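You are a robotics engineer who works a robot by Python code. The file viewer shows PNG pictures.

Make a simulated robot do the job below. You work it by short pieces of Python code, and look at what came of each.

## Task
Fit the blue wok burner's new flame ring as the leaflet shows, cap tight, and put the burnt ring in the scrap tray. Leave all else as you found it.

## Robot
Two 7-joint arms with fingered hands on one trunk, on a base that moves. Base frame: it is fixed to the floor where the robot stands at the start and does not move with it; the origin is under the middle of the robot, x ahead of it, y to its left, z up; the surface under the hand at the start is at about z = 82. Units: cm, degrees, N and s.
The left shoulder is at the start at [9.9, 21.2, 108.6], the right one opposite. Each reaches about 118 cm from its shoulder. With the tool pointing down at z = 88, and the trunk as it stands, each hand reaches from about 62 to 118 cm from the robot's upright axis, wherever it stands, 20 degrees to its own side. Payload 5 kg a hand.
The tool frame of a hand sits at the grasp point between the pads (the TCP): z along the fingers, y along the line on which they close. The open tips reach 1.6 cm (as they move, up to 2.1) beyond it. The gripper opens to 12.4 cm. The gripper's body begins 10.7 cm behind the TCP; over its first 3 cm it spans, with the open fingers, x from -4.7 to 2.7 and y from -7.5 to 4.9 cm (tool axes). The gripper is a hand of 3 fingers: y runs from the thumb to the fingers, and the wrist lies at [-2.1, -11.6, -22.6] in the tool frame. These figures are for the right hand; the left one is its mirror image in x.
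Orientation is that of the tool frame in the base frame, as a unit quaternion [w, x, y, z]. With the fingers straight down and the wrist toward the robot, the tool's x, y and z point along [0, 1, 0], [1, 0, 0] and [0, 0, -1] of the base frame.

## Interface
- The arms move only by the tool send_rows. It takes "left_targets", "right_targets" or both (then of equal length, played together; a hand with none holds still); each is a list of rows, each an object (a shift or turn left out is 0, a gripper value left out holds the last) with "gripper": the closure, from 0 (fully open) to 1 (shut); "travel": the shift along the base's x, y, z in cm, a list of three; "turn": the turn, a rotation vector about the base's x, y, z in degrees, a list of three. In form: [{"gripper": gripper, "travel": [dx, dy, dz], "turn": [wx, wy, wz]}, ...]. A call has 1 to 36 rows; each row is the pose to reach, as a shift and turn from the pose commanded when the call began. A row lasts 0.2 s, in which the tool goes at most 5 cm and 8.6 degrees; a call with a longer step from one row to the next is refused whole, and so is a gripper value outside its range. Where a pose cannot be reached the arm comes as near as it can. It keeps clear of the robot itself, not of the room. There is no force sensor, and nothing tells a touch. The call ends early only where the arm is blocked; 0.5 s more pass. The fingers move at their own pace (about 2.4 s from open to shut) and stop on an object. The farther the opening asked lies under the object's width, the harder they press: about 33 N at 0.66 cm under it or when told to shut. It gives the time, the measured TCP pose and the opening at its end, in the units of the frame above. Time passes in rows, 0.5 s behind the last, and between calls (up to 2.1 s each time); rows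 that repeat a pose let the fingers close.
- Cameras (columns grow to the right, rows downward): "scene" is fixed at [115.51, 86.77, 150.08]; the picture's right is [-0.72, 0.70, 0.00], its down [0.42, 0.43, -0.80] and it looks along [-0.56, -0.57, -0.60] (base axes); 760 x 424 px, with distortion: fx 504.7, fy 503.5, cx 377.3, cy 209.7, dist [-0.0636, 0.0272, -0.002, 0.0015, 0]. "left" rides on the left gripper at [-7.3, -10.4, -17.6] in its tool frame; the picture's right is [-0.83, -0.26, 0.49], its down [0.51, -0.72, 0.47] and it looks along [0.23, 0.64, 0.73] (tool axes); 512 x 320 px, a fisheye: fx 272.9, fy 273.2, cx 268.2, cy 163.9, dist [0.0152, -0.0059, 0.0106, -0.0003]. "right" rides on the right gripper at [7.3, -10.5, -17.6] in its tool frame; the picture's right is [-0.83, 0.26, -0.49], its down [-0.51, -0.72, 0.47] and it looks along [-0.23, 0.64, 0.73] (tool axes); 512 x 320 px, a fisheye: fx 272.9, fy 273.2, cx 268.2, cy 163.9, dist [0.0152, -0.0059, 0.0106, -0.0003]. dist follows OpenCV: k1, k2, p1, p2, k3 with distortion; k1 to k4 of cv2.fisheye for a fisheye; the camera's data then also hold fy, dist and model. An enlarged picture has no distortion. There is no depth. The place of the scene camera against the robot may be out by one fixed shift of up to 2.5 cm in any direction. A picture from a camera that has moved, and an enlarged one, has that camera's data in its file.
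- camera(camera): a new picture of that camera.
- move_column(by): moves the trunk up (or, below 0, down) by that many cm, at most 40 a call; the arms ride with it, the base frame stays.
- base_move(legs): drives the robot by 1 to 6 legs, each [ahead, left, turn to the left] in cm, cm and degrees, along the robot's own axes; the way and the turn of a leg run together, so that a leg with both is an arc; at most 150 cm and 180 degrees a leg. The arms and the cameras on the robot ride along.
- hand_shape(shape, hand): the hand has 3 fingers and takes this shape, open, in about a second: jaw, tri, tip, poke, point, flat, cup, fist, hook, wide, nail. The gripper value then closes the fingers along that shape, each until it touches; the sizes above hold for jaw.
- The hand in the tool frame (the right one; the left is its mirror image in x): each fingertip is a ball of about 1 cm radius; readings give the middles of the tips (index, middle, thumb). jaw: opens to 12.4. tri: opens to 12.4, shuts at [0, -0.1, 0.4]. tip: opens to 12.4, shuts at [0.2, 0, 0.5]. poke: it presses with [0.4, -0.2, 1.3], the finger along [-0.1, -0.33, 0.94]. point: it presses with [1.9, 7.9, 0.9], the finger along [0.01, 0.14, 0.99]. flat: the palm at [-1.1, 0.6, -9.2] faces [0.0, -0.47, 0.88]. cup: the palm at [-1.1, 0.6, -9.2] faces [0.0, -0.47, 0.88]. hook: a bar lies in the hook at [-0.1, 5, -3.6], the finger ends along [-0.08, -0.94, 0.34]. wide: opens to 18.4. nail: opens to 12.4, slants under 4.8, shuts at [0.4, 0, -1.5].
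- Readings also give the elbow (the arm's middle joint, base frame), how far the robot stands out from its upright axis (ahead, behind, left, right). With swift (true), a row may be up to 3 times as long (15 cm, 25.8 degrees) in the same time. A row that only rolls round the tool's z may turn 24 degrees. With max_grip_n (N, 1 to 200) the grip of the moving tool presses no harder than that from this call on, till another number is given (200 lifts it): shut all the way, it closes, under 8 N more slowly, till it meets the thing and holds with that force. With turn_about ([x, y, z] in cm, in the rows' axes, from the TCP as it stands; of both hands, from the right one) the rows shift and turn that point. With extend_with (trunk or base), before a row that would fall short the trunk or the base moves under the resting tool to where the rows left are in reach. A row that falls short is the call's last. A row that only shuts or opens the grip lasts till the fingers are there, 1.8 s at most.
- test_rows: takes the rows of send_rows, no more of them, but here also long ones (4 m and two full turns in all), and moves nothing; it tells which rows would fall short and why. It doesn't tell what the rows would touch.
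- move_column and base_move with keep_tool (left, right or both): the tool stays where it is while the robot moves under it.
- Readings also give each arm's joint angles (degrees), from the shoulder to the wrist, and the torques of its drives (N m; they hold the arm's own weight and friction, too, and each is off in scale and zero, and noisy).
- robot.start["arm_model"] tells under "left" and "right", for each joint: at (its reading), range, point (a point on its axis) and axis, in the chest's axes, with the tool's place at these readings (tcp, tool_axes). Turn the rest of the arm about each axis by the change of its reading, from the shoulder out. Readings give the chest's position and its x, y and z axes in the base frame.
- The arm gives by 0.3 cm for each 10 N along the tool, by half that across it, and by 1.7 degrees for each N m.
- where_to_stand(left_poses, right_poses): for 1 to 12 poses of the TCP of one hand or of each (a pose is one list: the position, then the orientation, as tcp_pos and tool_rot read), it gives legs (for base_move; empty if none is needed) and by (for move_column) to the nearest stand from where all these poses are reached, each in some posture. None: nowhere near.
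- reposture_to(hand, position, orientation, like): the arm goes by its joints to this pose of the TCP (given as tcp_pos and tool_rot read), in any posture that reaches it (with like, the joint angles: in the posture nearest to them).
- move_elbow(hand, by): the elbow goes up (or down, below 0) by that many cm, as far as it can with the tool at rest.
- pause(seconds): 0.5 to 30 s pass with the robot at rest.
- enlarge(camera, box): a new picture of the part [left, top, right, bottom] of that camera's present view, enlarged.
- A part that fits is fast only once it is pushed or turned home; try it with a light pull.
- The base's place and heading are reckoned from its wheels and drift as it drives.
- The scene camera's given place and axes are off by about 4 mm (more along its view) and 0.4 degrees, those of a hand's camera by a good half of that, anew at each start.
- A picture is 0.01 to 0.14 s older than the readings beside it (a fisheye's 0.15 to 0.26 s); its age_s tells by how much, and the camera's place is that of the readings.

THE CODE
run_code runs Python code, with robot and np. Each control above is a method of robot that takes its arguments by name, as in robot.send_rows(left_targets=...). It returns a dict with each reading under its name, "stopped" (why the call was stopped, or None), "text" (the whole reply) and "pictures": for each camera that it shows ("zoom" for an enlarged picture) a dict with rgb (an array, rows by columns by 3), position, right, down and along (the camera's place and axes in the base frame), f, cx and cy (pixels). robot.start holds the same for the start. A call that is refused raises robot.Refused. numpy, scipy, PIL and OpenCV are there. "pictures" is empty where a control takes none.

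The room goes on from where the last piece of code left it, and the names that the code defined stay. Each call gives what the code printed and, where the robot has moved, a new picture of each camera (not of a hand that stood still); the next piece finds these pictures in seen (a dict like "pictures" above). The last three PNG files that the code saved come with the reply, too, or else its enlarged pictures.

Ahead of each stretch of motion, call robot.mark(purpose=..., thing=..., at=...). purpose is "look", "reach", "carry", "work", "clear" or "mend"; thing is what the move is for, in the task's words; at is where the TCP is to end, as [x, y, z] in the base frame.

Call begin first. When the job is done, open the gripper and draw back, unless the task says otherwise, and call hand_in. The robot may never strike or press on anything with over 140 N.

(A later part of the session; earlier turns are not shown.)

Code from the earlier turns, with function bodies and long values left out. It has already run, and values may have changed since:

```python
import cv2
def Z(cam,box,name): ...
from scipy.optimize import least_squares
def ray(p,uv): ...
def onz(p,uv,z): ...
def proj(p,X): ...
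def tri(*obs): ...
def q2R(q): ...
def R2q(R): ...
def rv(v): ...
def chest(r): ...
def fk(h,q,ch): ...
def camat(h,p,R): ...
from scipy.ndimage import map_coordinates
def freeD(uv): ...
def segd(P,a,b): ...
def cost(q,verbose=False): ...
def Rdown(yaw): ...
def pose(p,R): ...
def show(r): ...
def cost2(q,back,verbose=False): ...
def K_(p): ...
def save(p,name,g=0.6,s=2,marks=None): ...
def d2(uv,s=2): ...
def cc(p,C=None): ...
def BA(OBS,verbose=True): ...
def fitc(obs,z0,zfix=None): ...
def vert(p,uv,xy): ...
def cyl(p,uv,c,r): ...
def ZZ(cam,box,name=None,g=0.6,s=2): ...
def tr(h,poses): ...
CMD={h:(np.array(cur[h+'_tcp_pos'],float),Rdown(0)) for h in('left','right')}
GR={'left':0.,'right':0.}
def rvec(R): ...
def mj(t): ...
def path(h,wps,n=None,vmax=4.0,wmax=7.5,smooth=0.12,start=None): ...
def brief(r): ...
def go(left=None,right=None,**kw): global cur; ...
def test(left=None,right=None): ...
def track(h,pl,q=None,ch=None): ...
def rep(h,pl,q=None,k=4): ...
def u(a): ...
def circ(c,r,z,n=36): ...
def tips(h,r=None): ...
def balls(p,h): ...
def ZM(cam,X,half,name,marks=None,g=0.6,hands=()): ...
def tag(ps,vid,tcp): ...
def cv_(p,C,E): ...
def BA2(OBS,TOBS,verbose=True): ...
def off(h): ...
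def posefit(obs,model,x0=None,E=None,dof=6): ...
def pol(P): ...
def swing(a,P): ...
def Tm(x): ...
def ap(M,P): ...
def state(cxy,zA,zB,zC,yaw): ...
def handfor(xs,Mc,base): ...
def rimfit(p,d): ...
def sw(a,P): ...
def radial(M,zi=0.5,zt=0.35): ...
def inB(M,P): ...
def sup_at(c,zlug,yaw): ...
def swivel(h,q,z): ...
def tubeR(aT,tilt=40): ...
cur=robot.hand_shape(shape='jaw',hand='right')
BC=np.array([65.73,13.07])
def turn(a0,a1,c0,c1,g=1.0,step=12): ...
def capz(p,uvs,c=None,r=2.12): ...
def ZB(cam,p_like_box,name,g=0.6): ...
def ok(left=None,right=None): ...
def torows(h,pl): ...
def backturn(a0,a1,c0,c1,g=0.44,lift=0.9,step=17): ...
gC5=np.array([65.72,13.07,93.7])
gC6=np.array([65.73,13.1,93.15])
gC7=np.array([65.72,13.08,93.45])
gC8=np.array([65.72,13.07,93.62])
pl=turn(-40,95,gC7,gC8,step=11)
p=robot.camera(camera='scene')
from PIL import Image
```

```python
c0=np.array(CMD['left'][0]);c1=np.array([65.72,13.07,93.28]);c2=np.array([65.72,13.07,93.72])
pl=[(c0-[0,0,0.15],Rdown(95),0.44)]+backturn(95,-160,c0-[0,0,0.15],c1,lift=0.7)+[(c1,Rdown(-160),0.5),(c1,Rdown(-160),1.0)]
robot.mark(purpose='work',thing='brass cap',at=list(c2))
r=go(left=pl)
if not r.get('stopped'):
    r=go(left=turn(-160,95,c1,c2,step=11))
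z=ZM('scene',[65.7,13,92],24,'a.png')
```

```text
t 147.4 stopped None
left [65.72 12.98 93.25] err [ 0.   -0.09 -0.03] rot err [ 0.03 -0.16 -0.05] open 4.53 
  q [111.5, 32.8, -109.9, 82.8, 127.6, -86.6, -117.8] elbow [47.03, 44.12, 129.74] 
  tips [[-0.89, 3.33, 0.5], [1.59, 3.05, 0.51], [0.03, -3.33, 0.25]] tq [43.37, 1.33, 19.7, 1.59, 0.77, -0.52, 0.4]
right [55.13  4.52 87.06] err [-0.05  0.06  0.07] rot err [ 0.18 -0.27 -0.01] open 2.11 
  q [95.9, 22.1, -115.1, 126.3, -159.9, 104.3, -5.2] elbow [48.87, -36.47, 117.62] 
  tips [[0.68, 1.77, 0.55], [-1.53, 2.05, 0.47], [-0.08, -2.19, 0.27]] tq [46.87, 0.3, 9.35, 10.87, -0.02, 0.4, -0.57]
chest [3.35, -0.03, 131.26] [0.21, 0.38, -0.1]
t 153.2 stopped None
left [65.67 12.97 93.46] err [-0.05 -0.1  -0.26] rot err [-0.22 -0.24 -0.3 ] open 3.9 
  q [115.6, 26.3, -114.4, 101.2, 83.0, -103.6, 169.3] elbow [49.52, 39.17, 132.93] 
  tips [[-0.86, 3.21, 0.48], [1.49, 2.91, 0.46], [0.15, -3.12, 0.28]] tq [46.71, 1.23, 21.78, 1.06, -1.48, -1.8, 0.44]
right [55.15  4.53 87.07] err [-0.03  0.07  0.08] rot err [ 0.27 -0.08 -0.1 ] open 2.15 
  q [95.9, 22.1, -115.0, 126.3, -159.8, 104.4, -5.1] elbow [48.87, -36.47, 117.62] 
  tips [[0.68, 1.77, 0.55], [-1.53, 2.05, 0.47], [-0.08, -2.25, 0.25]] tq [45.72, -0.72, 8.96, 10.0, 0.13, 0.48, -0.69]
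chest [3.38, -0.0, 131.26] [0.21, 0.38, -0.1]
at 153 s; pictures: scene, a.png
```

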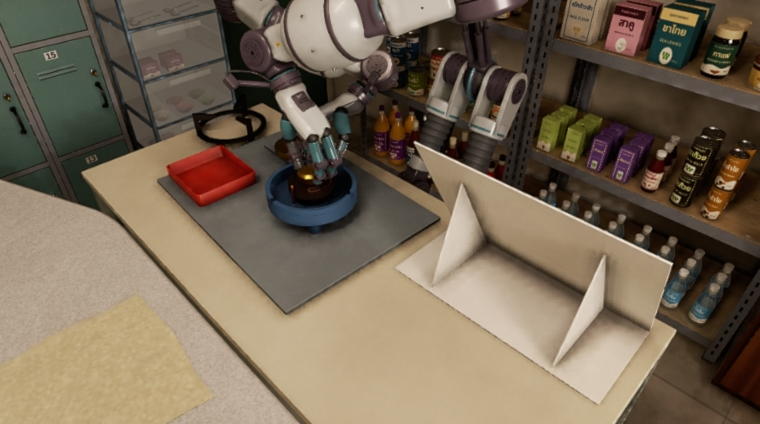

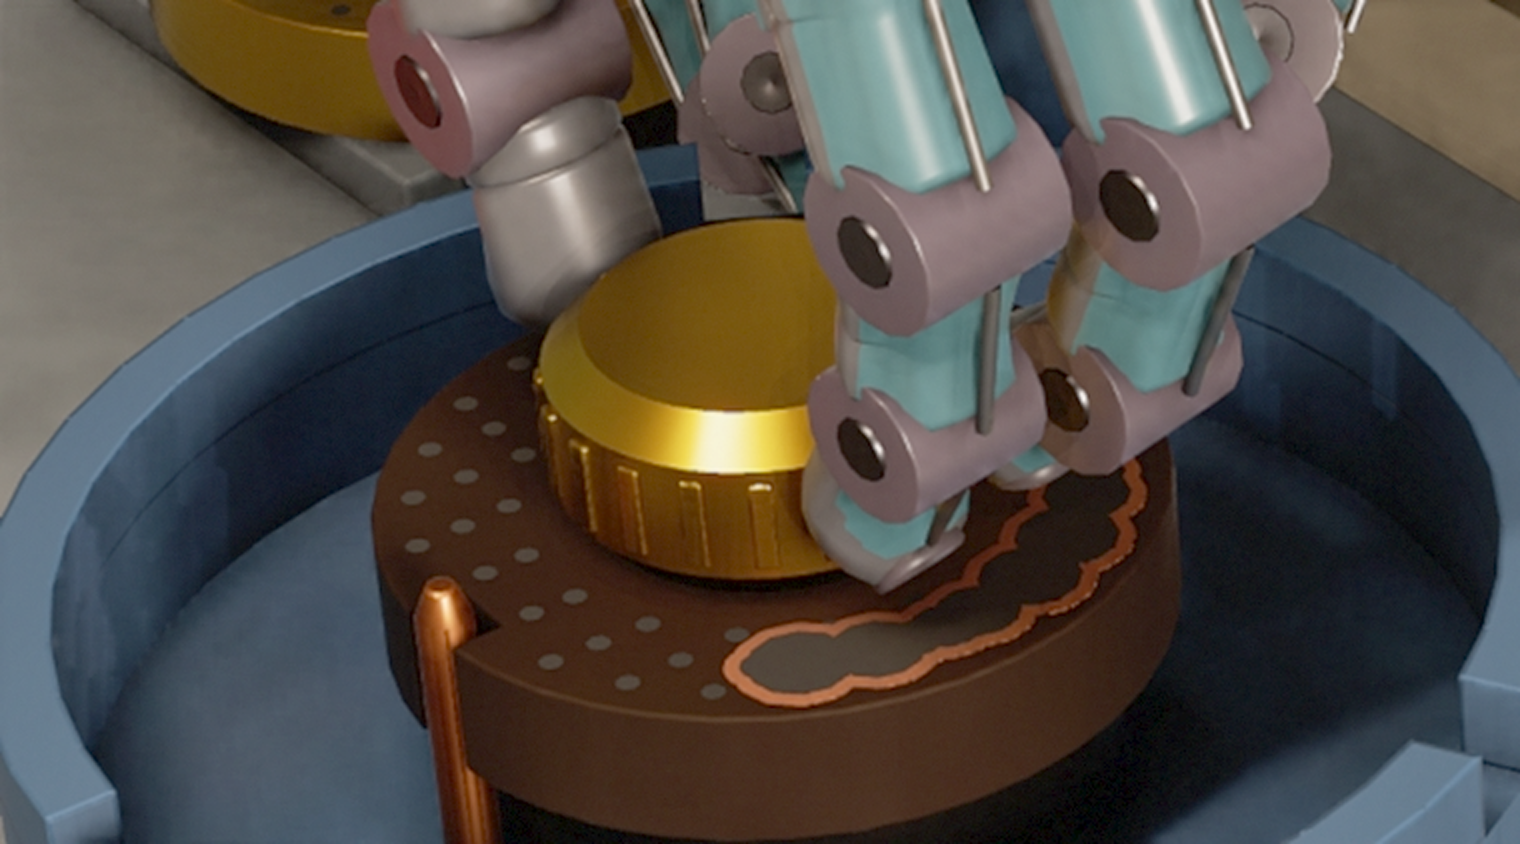

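```python
c0=np.array(CMD['left'][0]);c1=np.array([65.72,13.07,93.38]);c2=np.array([65.72,13.07,93.85])
pl=[(c0-[0,0,0.15],Rdown(95),0.44)]+backturn(95,-160,c0-[0,0,0.15],c1,lift=0.7)+[(c1,Rdown(-160),0.5),(c1,Rdown(-160),1.0)]
robot.mark(purpose='work',thing='brass cap',at=list(c2))
r=go(left=pl)
if not r.get('stopped'):
    r=go(left=turn(-160,95,c1,c2,step=11))
z=ZM('scene',[65.7,13,92],24,'a.png')
```

```text
t 159.2 stopped None
left [65.79 13.11 93.43] err [0.07 0.04 0.05] rot err [ 0.09 -0.07  0.04] open 4.4 
  q [111.1, 32.8, -109.3, 82.6, 127.3, -86.9, -117.5] elbow [47.25, 44.55, 129.76] 
  tips [[-0.98, 3.28, 0.42], [1.5, 3.07, 0.43], [-0.07, -3.23, 0.31]] tq [43.51, 1.34, 19.07, 3.63, 1.39, -0.78, 0.41]
right [55.15  4.53 87.07] err [-0.03  0.07  0.08] rot err [ 0.27 -0.08 -0.1 ] open 2.15 
  q [95.8, 22.1, -115.1, 126.2, -159.8, 104.3, -5.1] elbow [48.87, -36.47, 117.62] 
  tips [[0.68, 1.77, 0.55], [-1.53, 2.05, 0.47], [-0.08, -2.25, 0.25]] tq [45.39, -0.93, 9.47, 9.49, -0.05, 0.42, -0.75]
chest [3.4, -0.08, 131.26] [0.21, 0.38, -0.1]
t 165.2 stopped None
left [65.62 12.88 93.63] err [-0.1  -0.19 -0.22] rot err [-0.23 -0.01 -0.07] open 4.13 
  q [115.1, 26.5, -113.5, 101.1, 83.0, -104.2, 169.2] elbow [49.47, 39.39, 132.75] 
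  tips [[-0.89, 3.16, 0.38], [1.57, 3.08, 0.38], [-0.07, -3.23, 0.31]] tq [46.78, 2.96, 20.49, -0.99, -2.21, -1.9, 0.6]
right [55.15  4.52 87.07] err [-0.03  0.06  0.08] rot err [ 0.16 -0.01 -0.23] open 2.15 
  q [95.9, 22.1, -115.0, 126.3, -159.7, 104.4, -5.1] elbow [48.87, -36.47, 117.62] 
  tips [[0.68, 1.77, 0.55], [-1.53, 2.05, 0.47], [-0.08, -2.25, 0.25]] tq [44.9, -0.07, 9.53, 10.51, 0.1, 0.55, -0.64]
chest [3.45, 0.09, 131.24] [0.21, 0.38, -0.1]
at 165 s; pictures: scene, a.png
```

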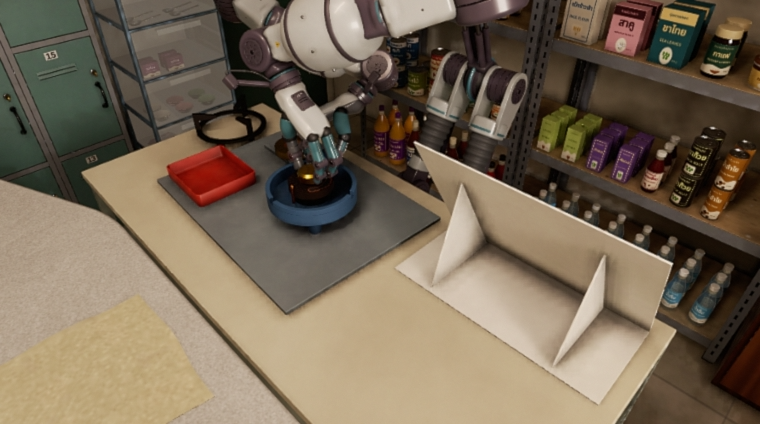

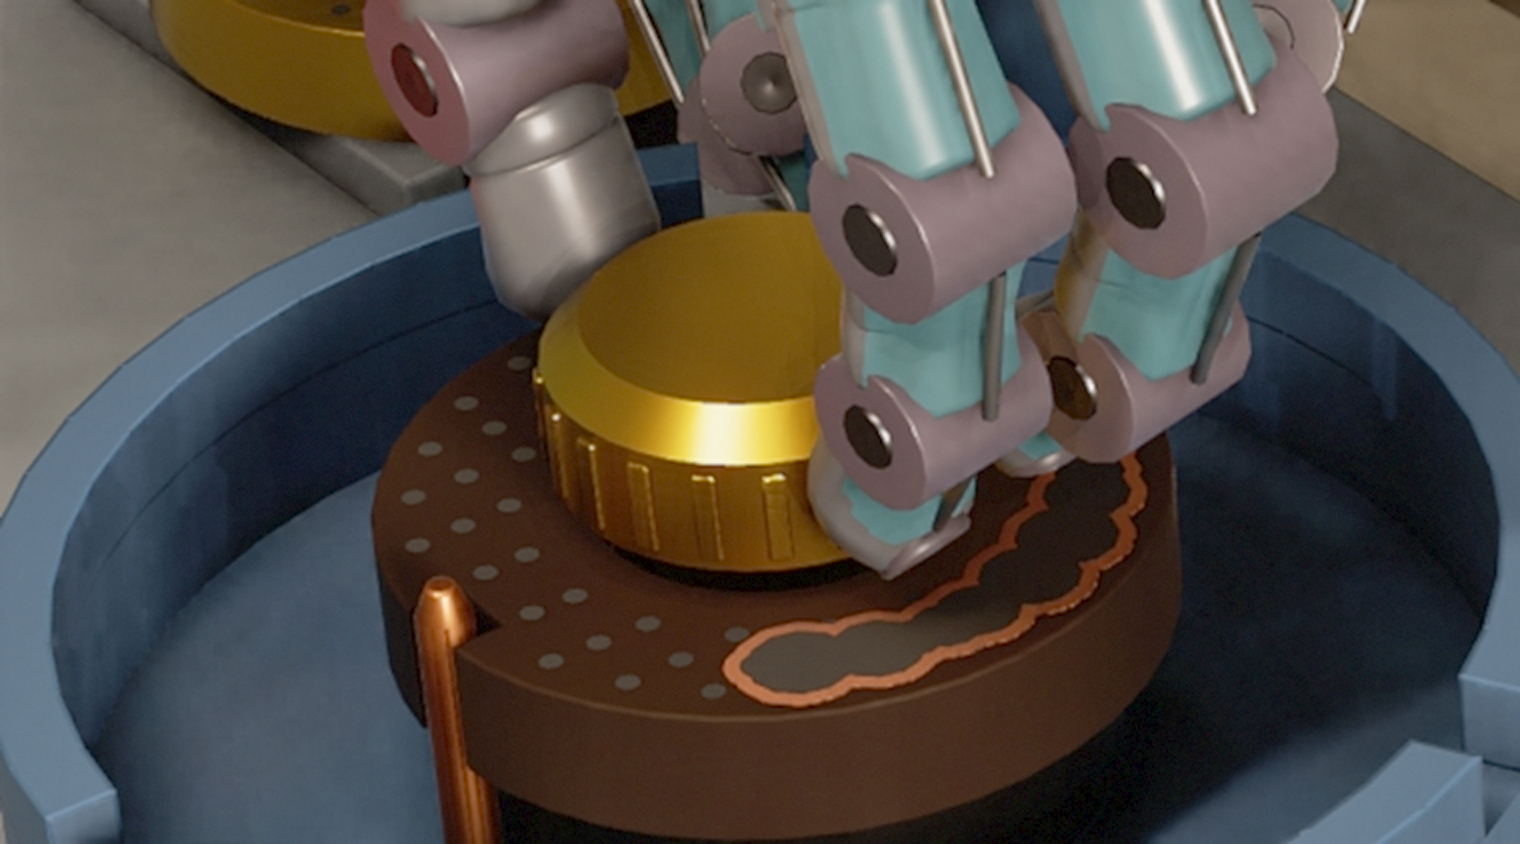

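```python
c0=np.array(CMD['left'][0]);c1=np.array([65.73,13.09,93.5]);c2=np.array([65.74,13.12,93.97])
pl=[(c0-[0,0,0.15],Rdown(95),0.44)]+backturn(95,-160,c0-[0,0,0.15],c1,lift=0.7)+[(c1,Rdown(-160),0.5),(c1,Rdown(-160),1.0)]
robot.mark(purpose='work',thing='brass cap',at=list(c2))
r=go(left=pl)
if not r.get('stopped'):
    r=go(left=turn(-160,95,c1,c2,step=11))
z=ZM('scene',[65.7,13,92],24,'a.png')
```

```text
t 171.2 stopped None
left [65.78 12.89 93.64] err [ 0.05 -0.2   0.14] rot err [ 0.    0.   -0.21] open 5.12 
  q [111.2, 32.9, -109.1, 82.8, 127.3, -87.1, -117.3] elbow [47.23, 44.14, 129.5] 
  tips [[-0.81, 3.55, 0.54], [1.57, 3.08, 0.42], [0.04, -3.7, 0.36]] tq [44.12, 1.79, 18.84, 1.98, 0.64, -0.56, 0.31]
right [55.15  4.53 87.06] err [-0.03  0.07  0.07] rot err [ 0.16 -0.01 -0.23] open 2.15 
  q [95.9, 22.1, -115.0, 126.3, -159.7, 104.4, -5.1] elbow [48.84, -36.2, 117.3] 
  tips [[0.68, 1.77, 0.55], [-1.53, 2.05, 0.47], [-0.08, -2.25, 0.25]] tq [45.3, -0.37, 8.67, 10.35, 0.25, 0.34, -0.84]
chest [3.44, 0.11, 131.23] [0.21, 0.38, -0.1]
t 177.2 stopped None
left [65.67 12.96 93.9 ] err [-0.07 -0.16 -0.07] rot err [-0.33 -0.36  0.16] open 3.96 
  q [116.3, 26.2, -114.9, 101.1, 83.9, -103.1, 169.3] elbow [49.5, 39.3, 133.93] 
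  tips [[-0.81, 3.22, 0.43], [1.66, 2.75, 0.45], [0.1, -3.25, 0.31]] tq [43.55, 2.34, 19.37, 0.17, -1.76, -1.31, 0.59]
right [55.1   4.51 87.04] err [-0.08  0.05  0.05] rot err [ 0.16 -0.12 -0.14] open 2.12 
  q [95.8, 22.1, -115.1, 126.2, -159.8, 104.3, -5.1] elbow [48.69, -36.23, 117.63] 
  tips [[0.85, 1.8, 0.57], [-1.73, 2.05, 0.47], [0.0, -2.2, 0.29]] tq [46.54, 0.65, 9.34, 10.89, 0.15, 0.4, -0.78]
chest [3.34, -0.02, 131.32] [0.21, 0.38, -0.1]
at 177 s; pictures: scene, left, a.png
```

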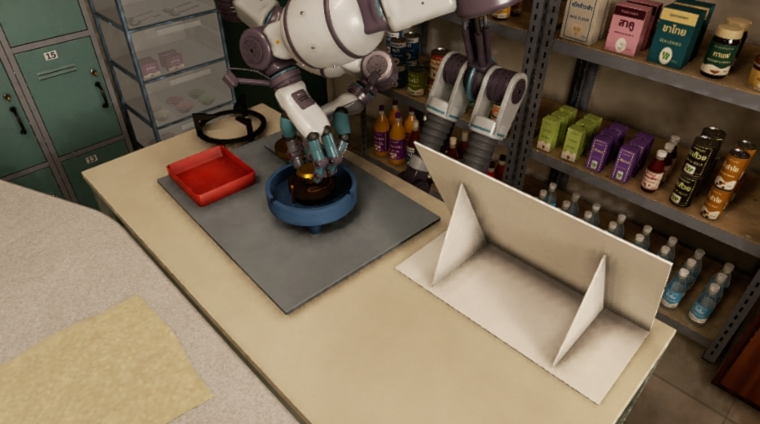

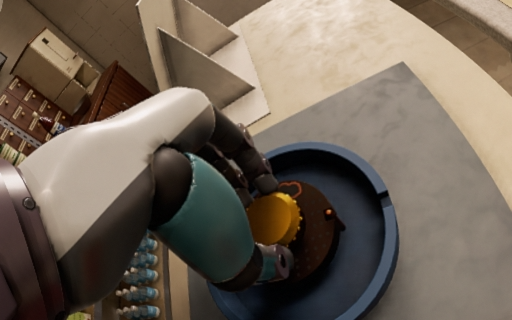

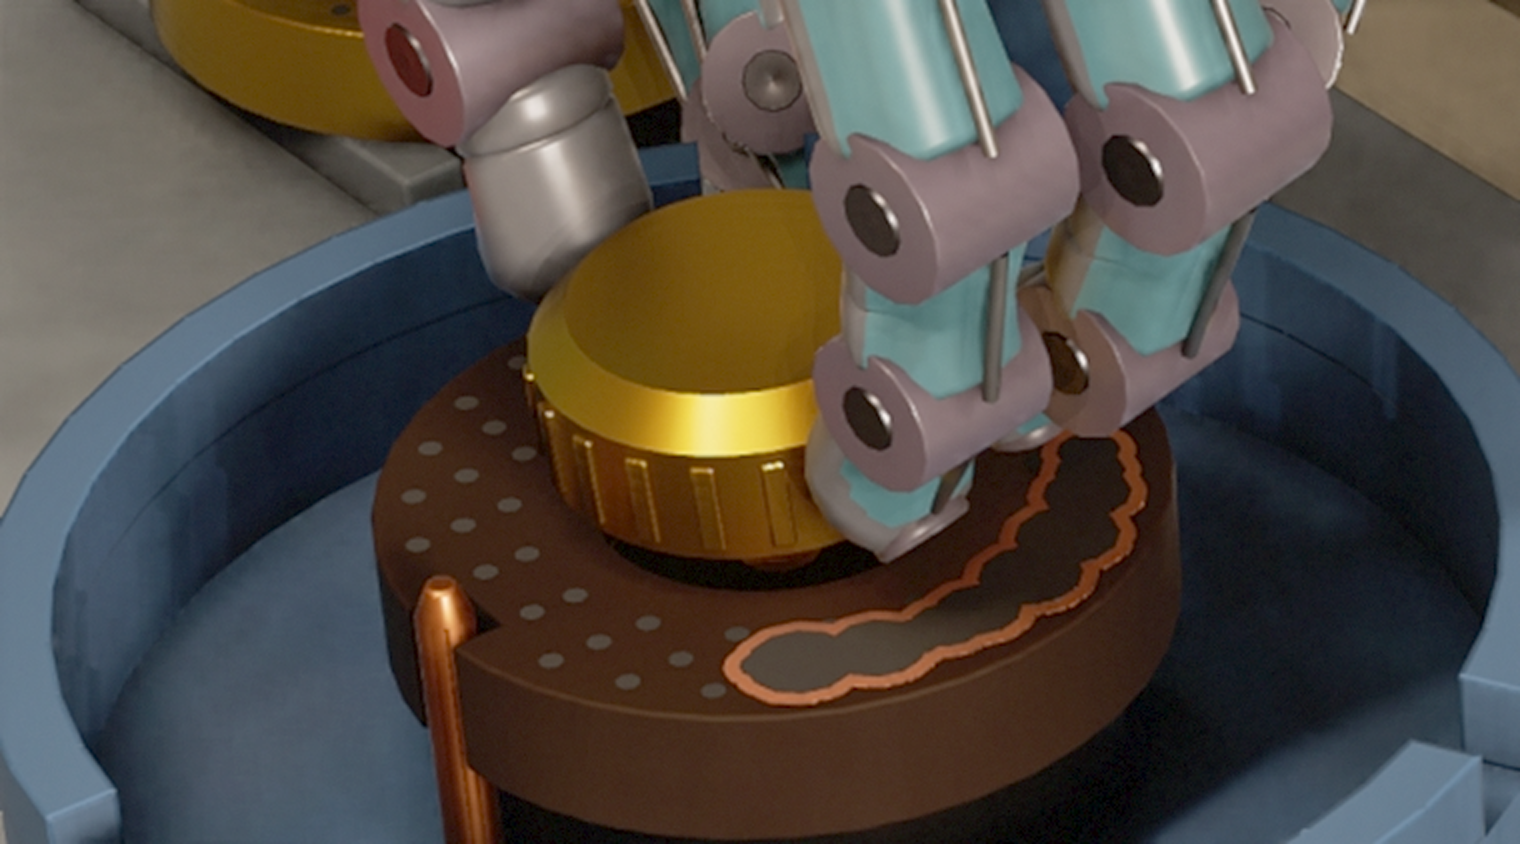

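```python
zfree=z
CAPFREE=(np.array(cur['left']['tcp_pos']) if 'left' in cur and isinstance(cur['left'],dict) else None)
print(cur.keys())
c=np.array(CMD['left'][0]);t=c+[0,0,4]
robot.mark(purpose='carry',thing='brass cap',at=list(t))
r=go(left=path('left',[(t,Rdown(95))],vmax=1.0))
z=ZM('scene',[65.7,13,94],34,'a.png')
z2=ZM('left',[65.7,13,95],60,'b.png')
```

```text
dict_keys(['stopped', 'text', 't', 'left_tcp_pos', 'left_tool_rot', 'left_opening', 'left_shape', 'left_fingertips', 'left_joint angles', 'left_joint torques', 'left_elbow', 'right_tcp_pos', 'right_tool_rot', 'right_opening', 'right_shape', 'right_fingertips', 'right_joint angles', 'right_joint torques', 'right_elbow', "left joints allow a turn about the tool's z of", 'trunk travel left (down, up)', 'robot x, y, heading', 'stands out', 'chest position', 'chest axes', 'pictures'])
t 179.1 stopped None
left [65.83 13.02 97.86] err [ 0.09 -0.1  -0.11] rot err [-0.23 -0.01  0.04] open 3.97 
  q [121.5, 25.8, -116.9, 102.0, 88.4, -102.8, 168.3] elbow [49.23, 39.1, 137.75] 
  tips [[-0.86, 3.2, 0.5], [1.58, 2.88, 0.56], [-0.1, -3.27, 0.36]] tq [42.81, 0.57, 19.5, -0.06, -0.73, -1.3, 0.21]
right [55.11  4.51 87.04] err [-0.07  0.05  0.05] rot err [ 0.16 -0.12 -0.14] open 2.12 
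  q [95.7, 22.1, -115.1, 126.2, -159.8, 104.2, -5.1] elbow [48.69, -36.23, 117.63] 
  tips [[0.85, 1.8, 0.57], [-1.73, 2.05, 0.47], [-0.05, -2.22, 0.32]] tq [46.19, -0.69, 9.06, 9.99, -0.07, 0.36, -0.74]
chest [3.42, -0.01, 131.26] [0.21, 0.38, -0.1]
at 179 s; pictures: scene, left, a.png, b.png
```

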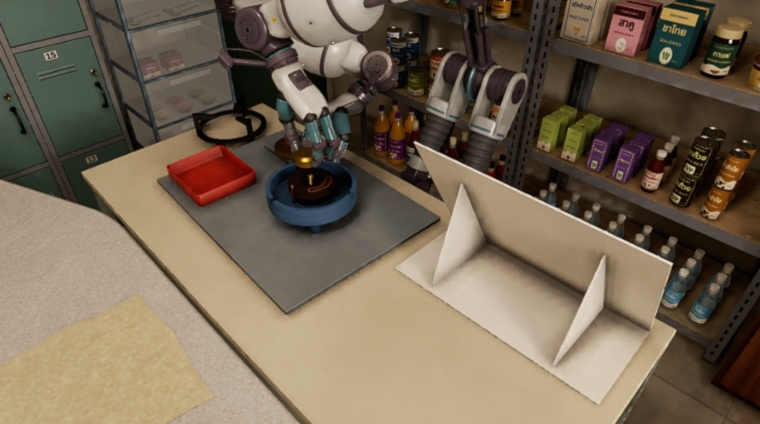

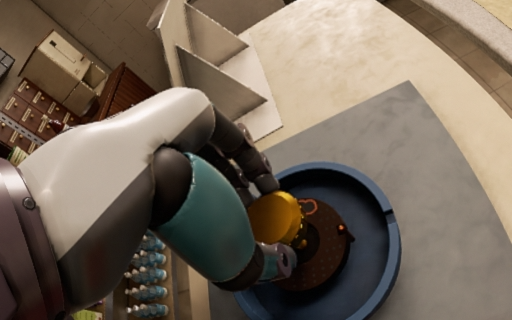

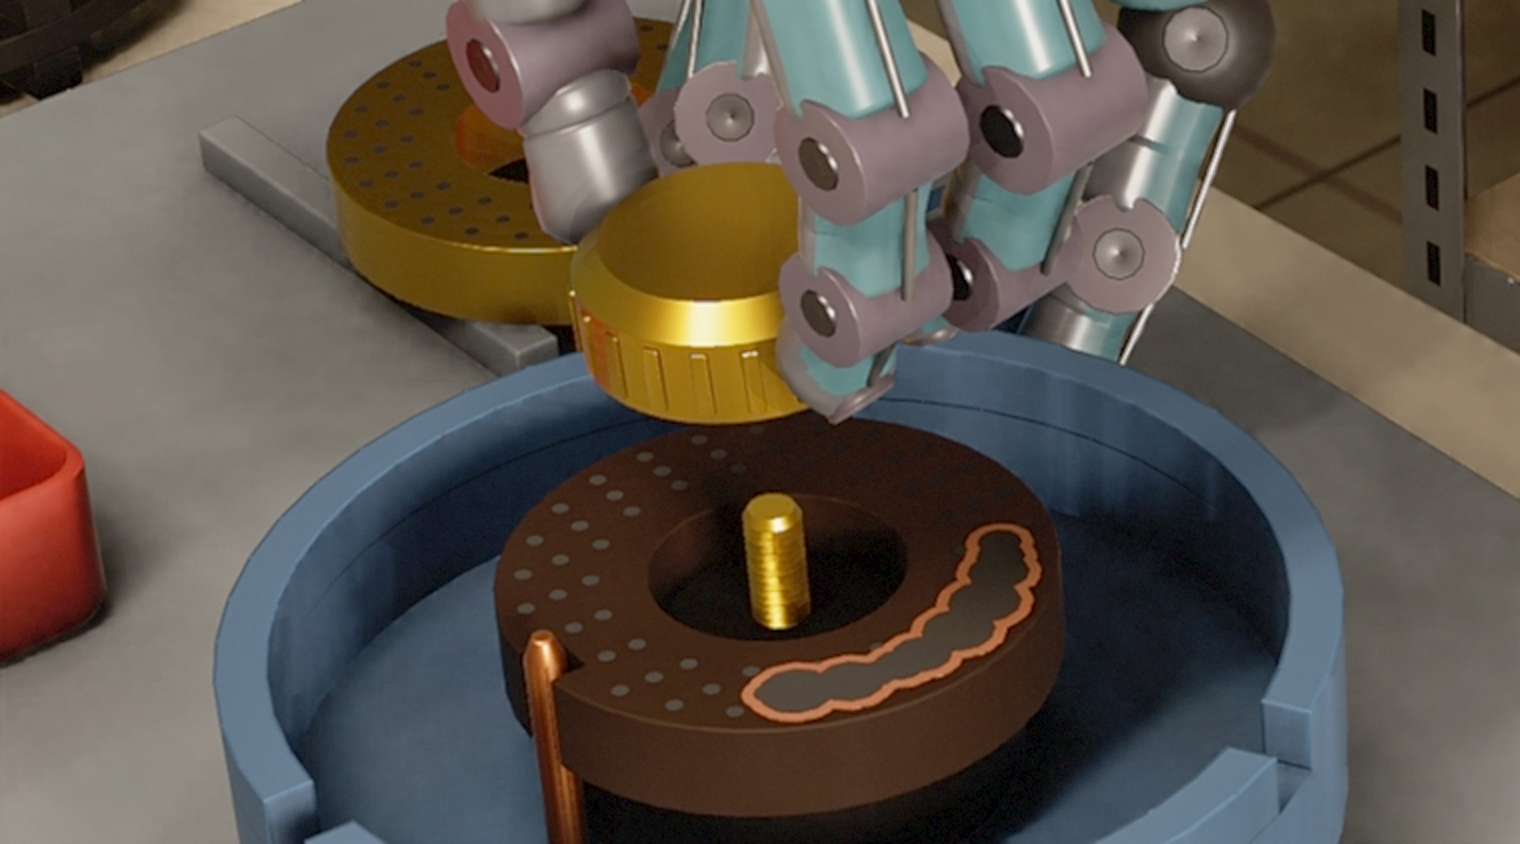

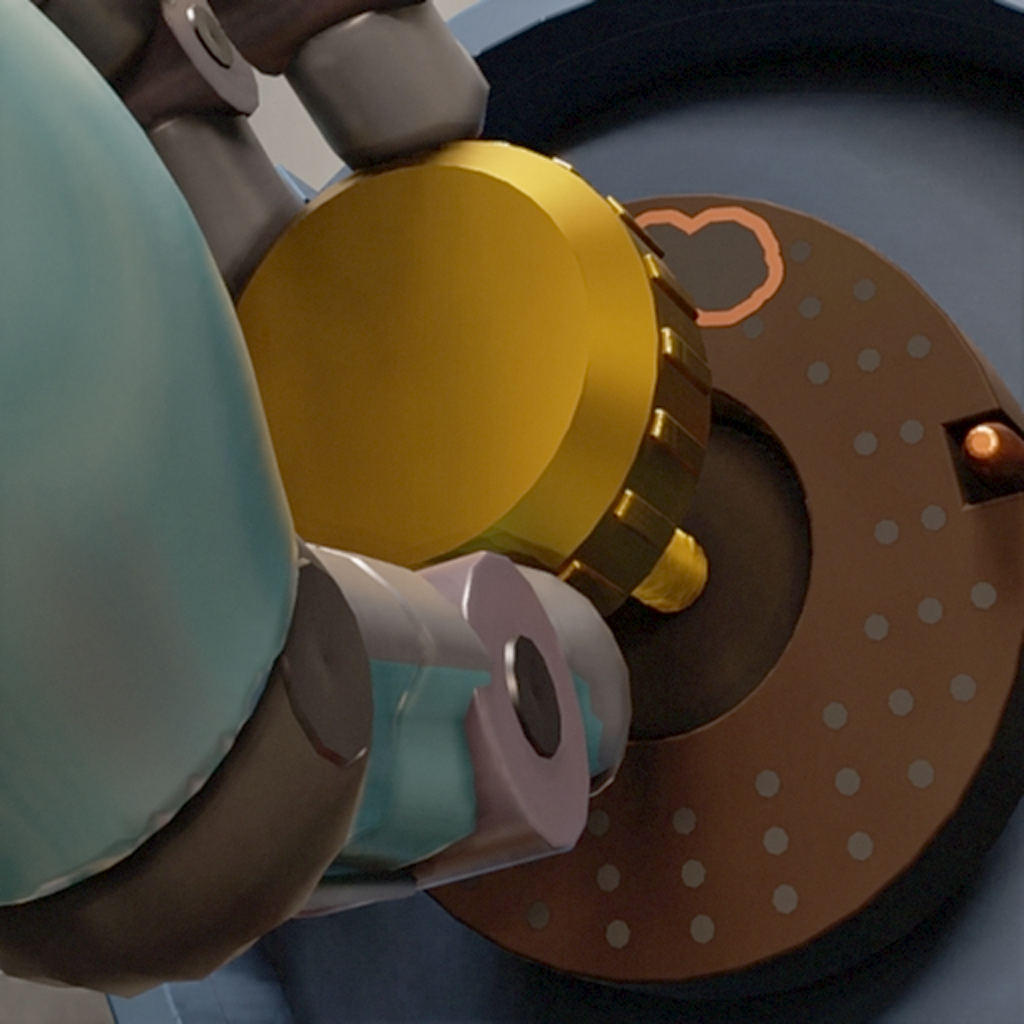

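```python
zc_s,zc_l=z,z2
curC=dict(cur)
def circ3(x,R,dz,ang):
    Rm=rv([x[3],x[4],0]);a=np.radians(np.atleast_1d(ang))
    return np.stack([R*np.cos(a),R*np.sin(a),np.full_like(a,dz)],1)@Rm.T+x[:3]
def cres(x,R,dz,pic,uvs):
    q=cc(pic);Rm=rv([x[3],x[4],0]);n=Rm[:,2];c=x[:3]+n*dz
    d=np.atleast_2d(ray(q,d2(uvs)));o=np.array(q['position'])
    P=o+d*(((c-o)@n)/(d@n))[:,None];e=P-c;rr=np.linalg.norm(e,axis=1);e/=rr[:,None]
    t=np.cross(n,e);w=np.cross(d,t);w/=np.linalg.norm(w,axis=1)[:,None]
    return (rr-R)*np.abs((w*e).sum(1))
def edges(pic,x,R,dz,angs,win=5,thr=3):
    """refine: return 2x-picture points on the strongest edge near the model circle"""
    q=cc(pic);im=cv2.GaussianBlur((255*(pic['rgb']/255.)**0.6).astype(np.float32),(0,0),0.9);out=[]
    for a in angs:
        P=proj(q,circ3(x,R,dz,[a-1.,a,a+1.]));t=P[2]-P[0];t/=np.linalg.norm(t);nn=np.array([-t[1],t[0]])
        ss=np.arange(-win,win+.01,.25);G=0
        for k in (-2,-1,0,1,2):
            pts=P[1]+k*t+ss[:,None]*nn
            G=G+np.stack([map_coordinates(im[...,c],[pts[:,1],pts[:,0]],order=1,mode='nearest') for c in range(3)],1)/5
        g=np.linalg.norm(np.gradient(G,axis=0),axis=1)*4;i=g.argmax()
        if 1<i<len(ss)-2 and g[i]>thr: out.append((P[1]+ss[i]*nn+.5)*2-.5)
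    return np.array(out)
o_top=[(zc_l,[(356,172),(420,163),(480,172),(540,205),(575,260),(588,340),(578,410),(545,475),(490,530),(300,215),(250,280)]),(zc_s,[(601,240),(620,200),(680,170),(730,162),(790,172),(620,275),(660,293),(710,301),(760,297)])]
o_ch=[(zc_l,[(480,141),(540,155),(590,185),(630,240),(655,310),(657,380),(640,450),(610,515),(565,565)]),(zc_s,[(572,272),(590,310),(640,338),(700,347),(760,343)])]
o_bot=[(zc_s,[(600,385),(650,413),(710,423),(770,419)])]
def f(x):
    r=[cres(x,x[5],0,p,np.array(v)) for p,v in o_top]+[cres(x,x[6],x[7],p,np.array(v)) for p,v in o_ch]+[cres(x,x[6],x[8],p,np.array(v)) for p,v in o_bot]
    return np.concatenate(r)
s=least_squares(f,[65.8,13,97.8,0,0,2.1,2.6,-.5,-2]);print(s.x,np.abs(s.fun).max());xc=s.x
mk=[(circ3(xc,xc[5],0,np.arange(0,360,10.)),(255,0,0)),(circ3(xc,xc[6],xc[7],np.arange(0,360,10.)),(0,255,0)),(circ3(xc,xc[6],xc[8],np.arange(0,360,10.)),(0,0,255))]
save(cc(zc_s),'a.png',0.6,2,mk);save(cc(zc_l),'b.png',0.6,2,mk)
print(curC['left_tcp_pos'],tips('left',curC))
```

```text
[66.04 13.15 98.01  0.6   0.2   2.16  2.64 -0.58 -2.  ] 0.10268167306413285
[65.83, 13.02, 97.86] [[66.41 16.28 97.35]
 [64.   15.75 97.29]
 [66.22  9.77 97.51]]
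at 179 s; pictures: a.png, b.png
```

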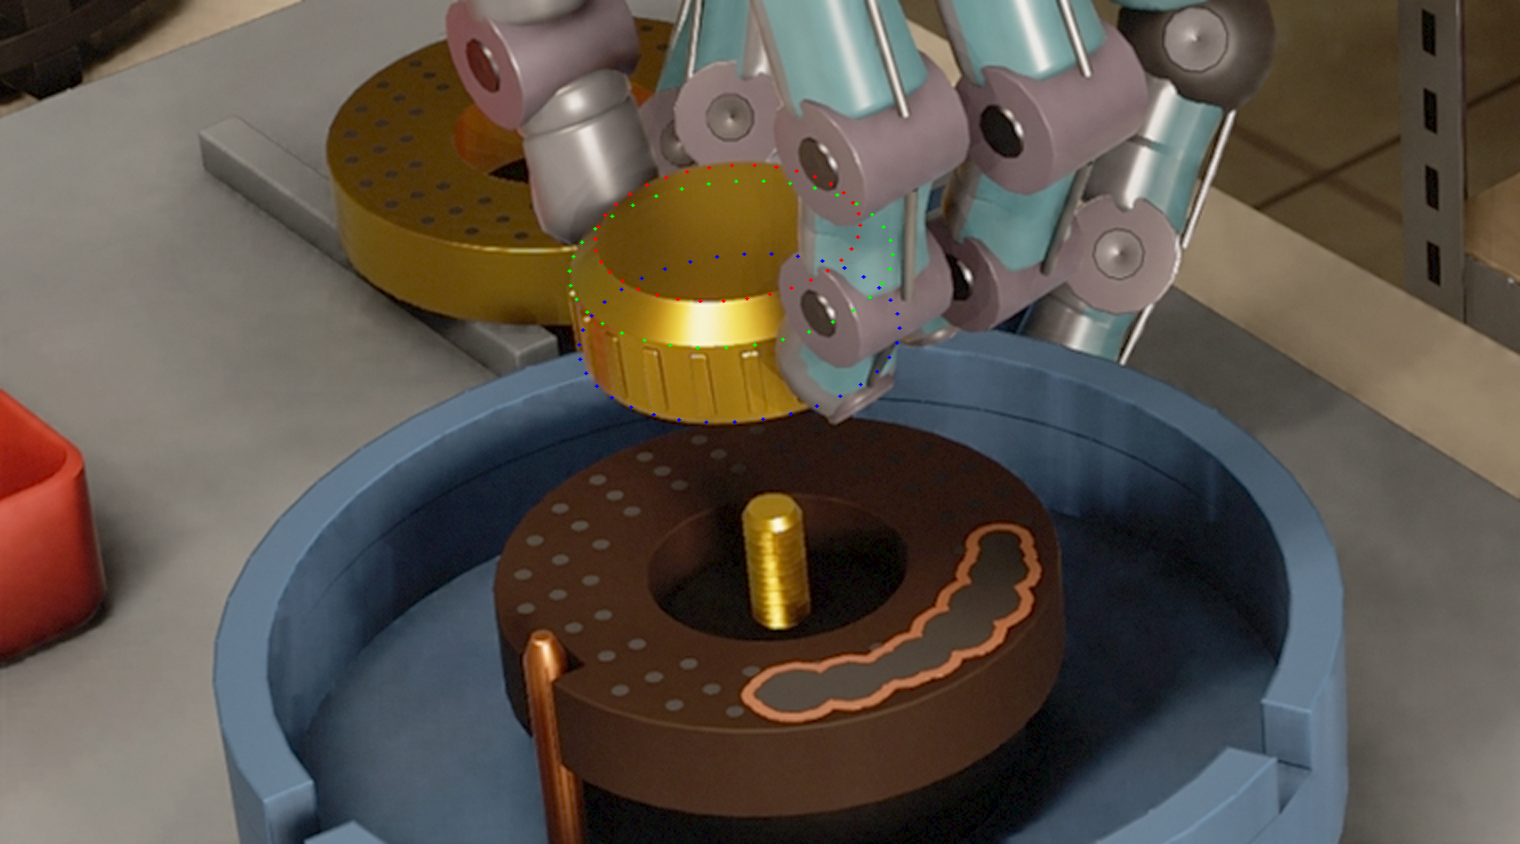

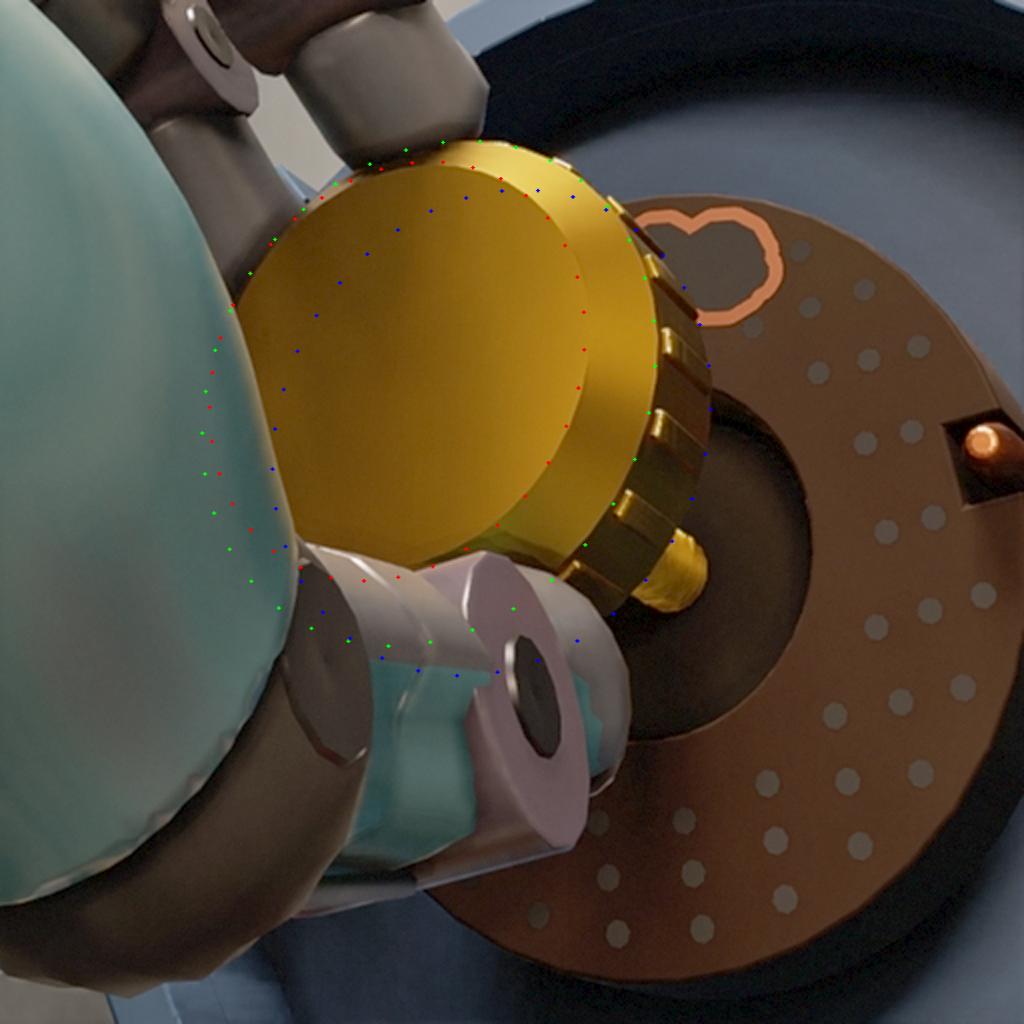

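```python
CAPIN=dict(x=xc.copy(),tcp=np.array(curC['left_tcp_pos']),R=q2R(curC['left_tool_rot']))
zTr=ZM('scene',[75.3,-13,85.5],36,'a.png')
zOld=ZM('scene',[65.7,13,90.5],24,'b.png')
zOldL=ZM('left',[66.5,13,91],55,'c.png')
```

```text
at 179 s; pictures: a.png, b.png, c.png
```

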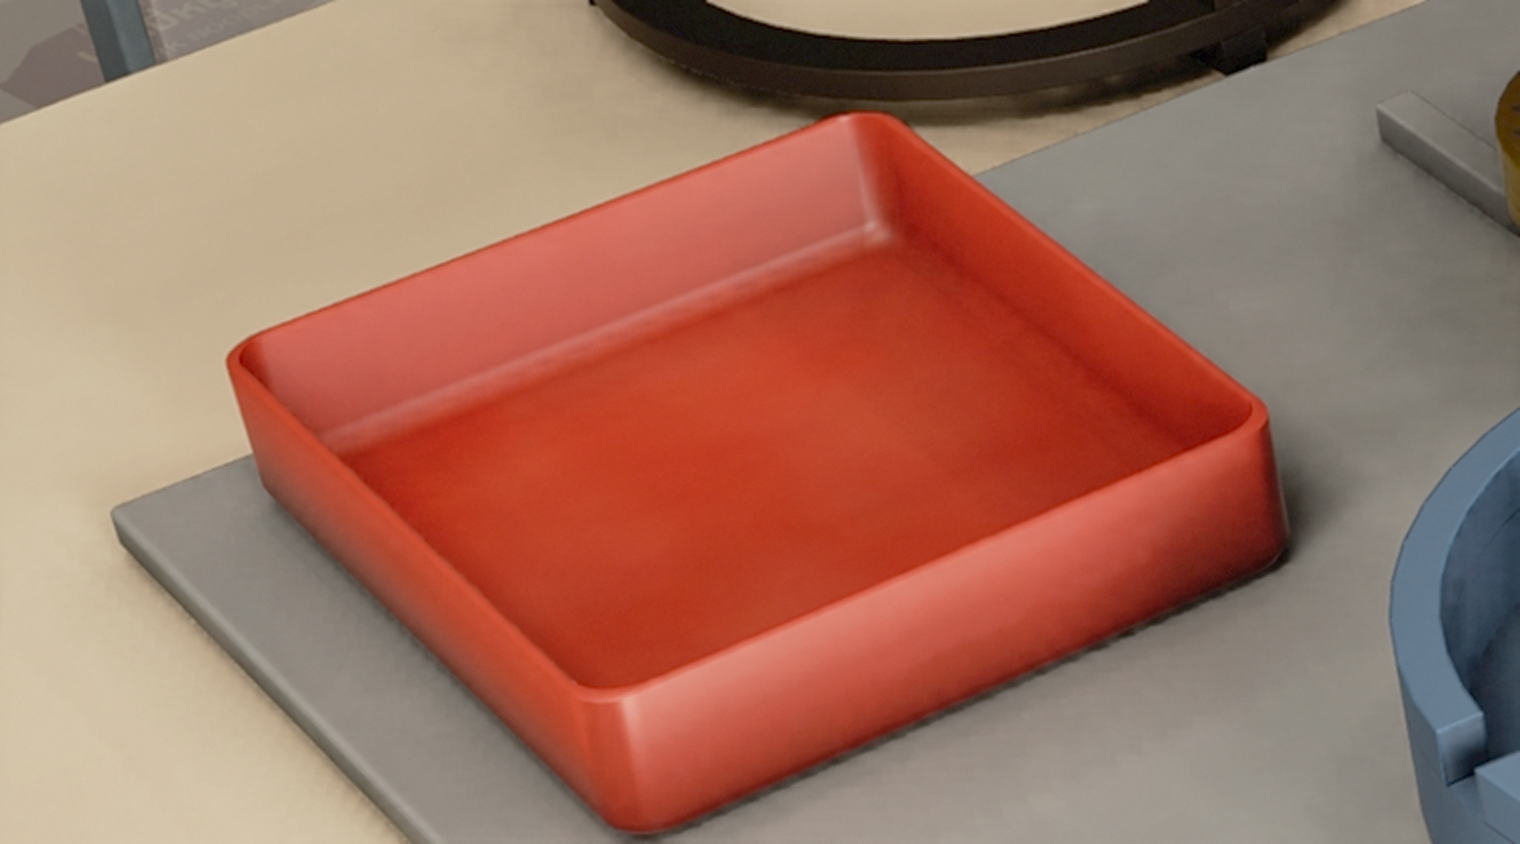

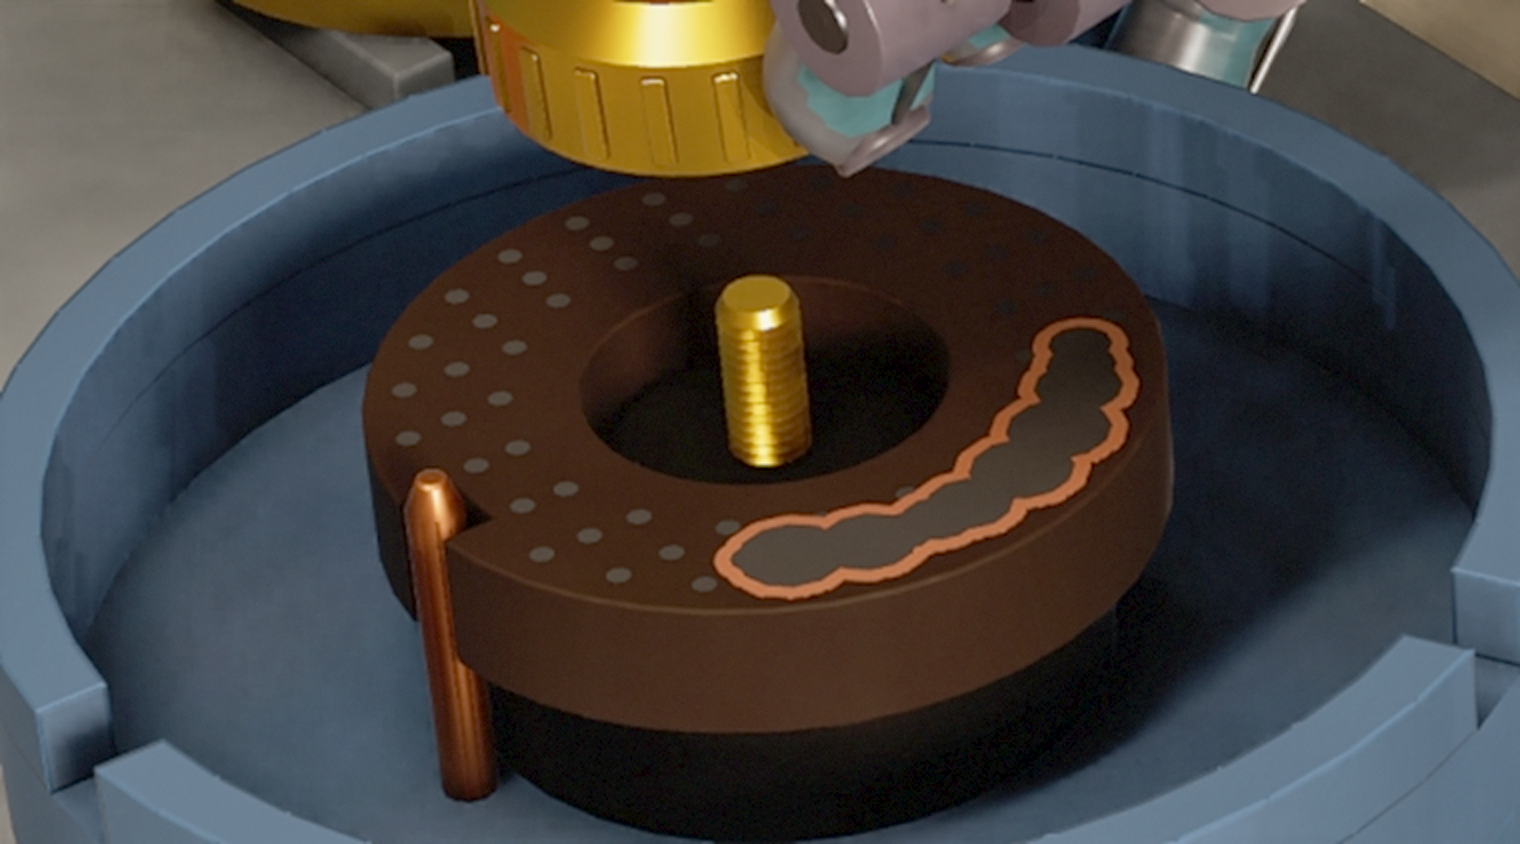

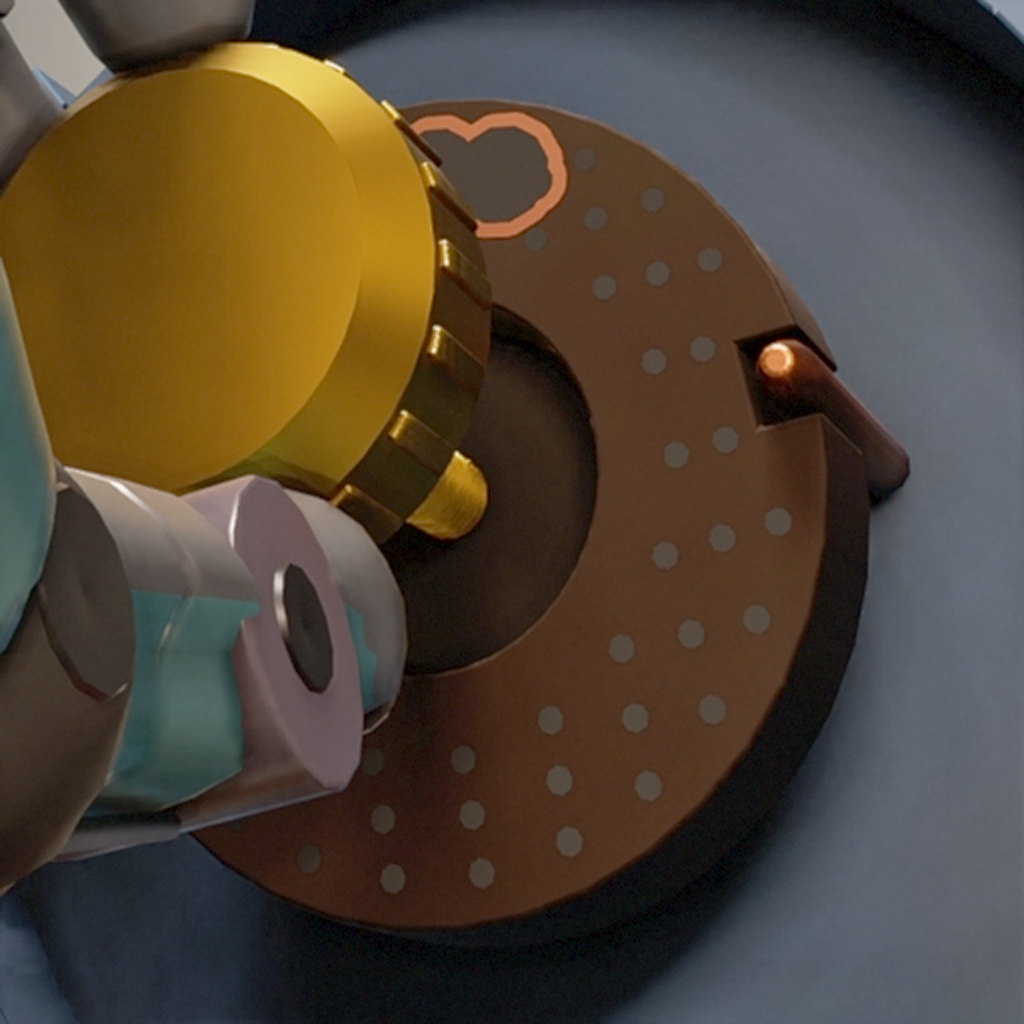

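```python
np.set_printoptions(precision=2,suppress=True,linewidth=160)
q=cc(zTr)
print('tray inner top', onz(q,d2([(245,358),(862,120),(1250,412),(605,686),(400,290),(700,180),(1000,200),(1150,325),(800,620),(1100,490),(330,440),(480,590)]),86.8))
hs=[(653,199),(681,219),(576,223),(601,243),(625,263),(509,256),(534,278),(558,301),(456,296),(484,321),(514,347),(420,342),(456,369),(404,390),(499,398),(453,418),(407,438),(517,447),(476,465),(565,488),(522,505),(638,516),(589,535),(541,554),(671,552),(618,575),(704,583)]
hl=[(585,158),(653,199),(595,217),(709,259),(657,273),(604,287),(702,349),(653,361),(725,439),(676,454),(778,521),(722,538),(665,555),(756,619),(691,634),(622,649),(712,709),(635,717),(551,720),(648,786),(559,779),(462,759),(569,841),(471,815),(482,873),(383,818),(392,878),(308,859)]
for nm,pic,hh in(('S',zOld,hs),('L',zOldL,hl)):
    P=onz(cc(pic),d2(hh),91.1)[:,:2]-BC[:2]
    print(nm,np.c_[np.hypot(*P.T),np.degrees(np.arctan2(P[:,1],P[:,0]))].tolist().__repr__()[:10]);print(np.c_[np.hypot(*P.T),np.degrees(np.arctan2(P[:,1],P[:,0]))].T)
print(BC)
P=onz(cc(zOldL),d2([(735,340),(796,323),(759,428),(822,413)]),91.1)[:,:2]-BC[:2];print(P,np.degrees(np.arctan2(P[:,1],P[:,0])))
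print('pin',tri((cc(zOld),d2((431,478))),(cc(zOldL),d2((777,358)))))
```

```text
tray inner top [[ 82.54 -20.64  86.8 ]
 [ 68.63 -20.23  86.8 ]
 [ 69.14  -4.53  86.8 ]
 [ 83.02  -5.1   86.8 ]
 [ 79.05 -20.84  86.8 ]
 [ 72.4  -20.44  86.8 ]
 [ 68.3  -15.22  86.8 ]
 [ 68.76  -8.74  86.8 ]
 [ 79.3   -4.43  86.8 ]
 [ 72.81  -4.23  86.8 ]
 [ 82.74 -16.59  86.8 ]
 [ 83.16  -9.66  86.8 ]]
S [[4.530318
[[   4.53    3.96    4.5     3.93    3.36    4.46    3.87    3.28    4.42    3.81    3.21    4.36    3.75    4.29    3.13    3.68    4.25    3.04    3.6
     2.97    3.54    2.92    3.5     4.1     3.48    4.07    4.04]
 [-111.44 -114.16  -98.22  -98.59  -98.92  -84.92  -82.93  -79.83  -71.58  -67.05  -60.68  -57.88  -50.99  -44.19  -40.85  -34.77  -30.31  -20.54  -17.94
     0.34   -0.96   21.81   16.38   12.68   33.88   27.36   42.01]]
L [[4.315347
[[   4.32    4.31    3.73    4.28    3.7     3.13    3.69    3.11    3.69    3.12    4.27    3.69    3.11    4.27    3.69    3.13    4.27    3.69    3.14
     4.29    3.7     3.15    4.29    3.73    4.31    3.73    4.32    4.34]
 [  43.04   29.07   35.7    15.22   19.1    24.65    2.46    4.52  -14.05  -15.85  -26.88  -30.81  -36.35  -41.03  -47.42  -56.75  -54.98  -63.9   -76.88
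   -69.04  -80.47  -97.29  -82.94  -97.16  -96.82 -113.32 -110.86 -124.71]]
[65.73 13.07]
[[ 4.08  0.11]
 [ 4.79  0.03]
 [ 3.97 -0.92]
 [ 4.68 -1.02]] [  1.56   0.34 -13.02 -12.27]
pin (array([70.24, 12.58, 91.73]), [np.float64(0.03663738668748739), np.float64(0.03663738668748762)])
at 179 s; pictures: none, as the robot has not moved
```

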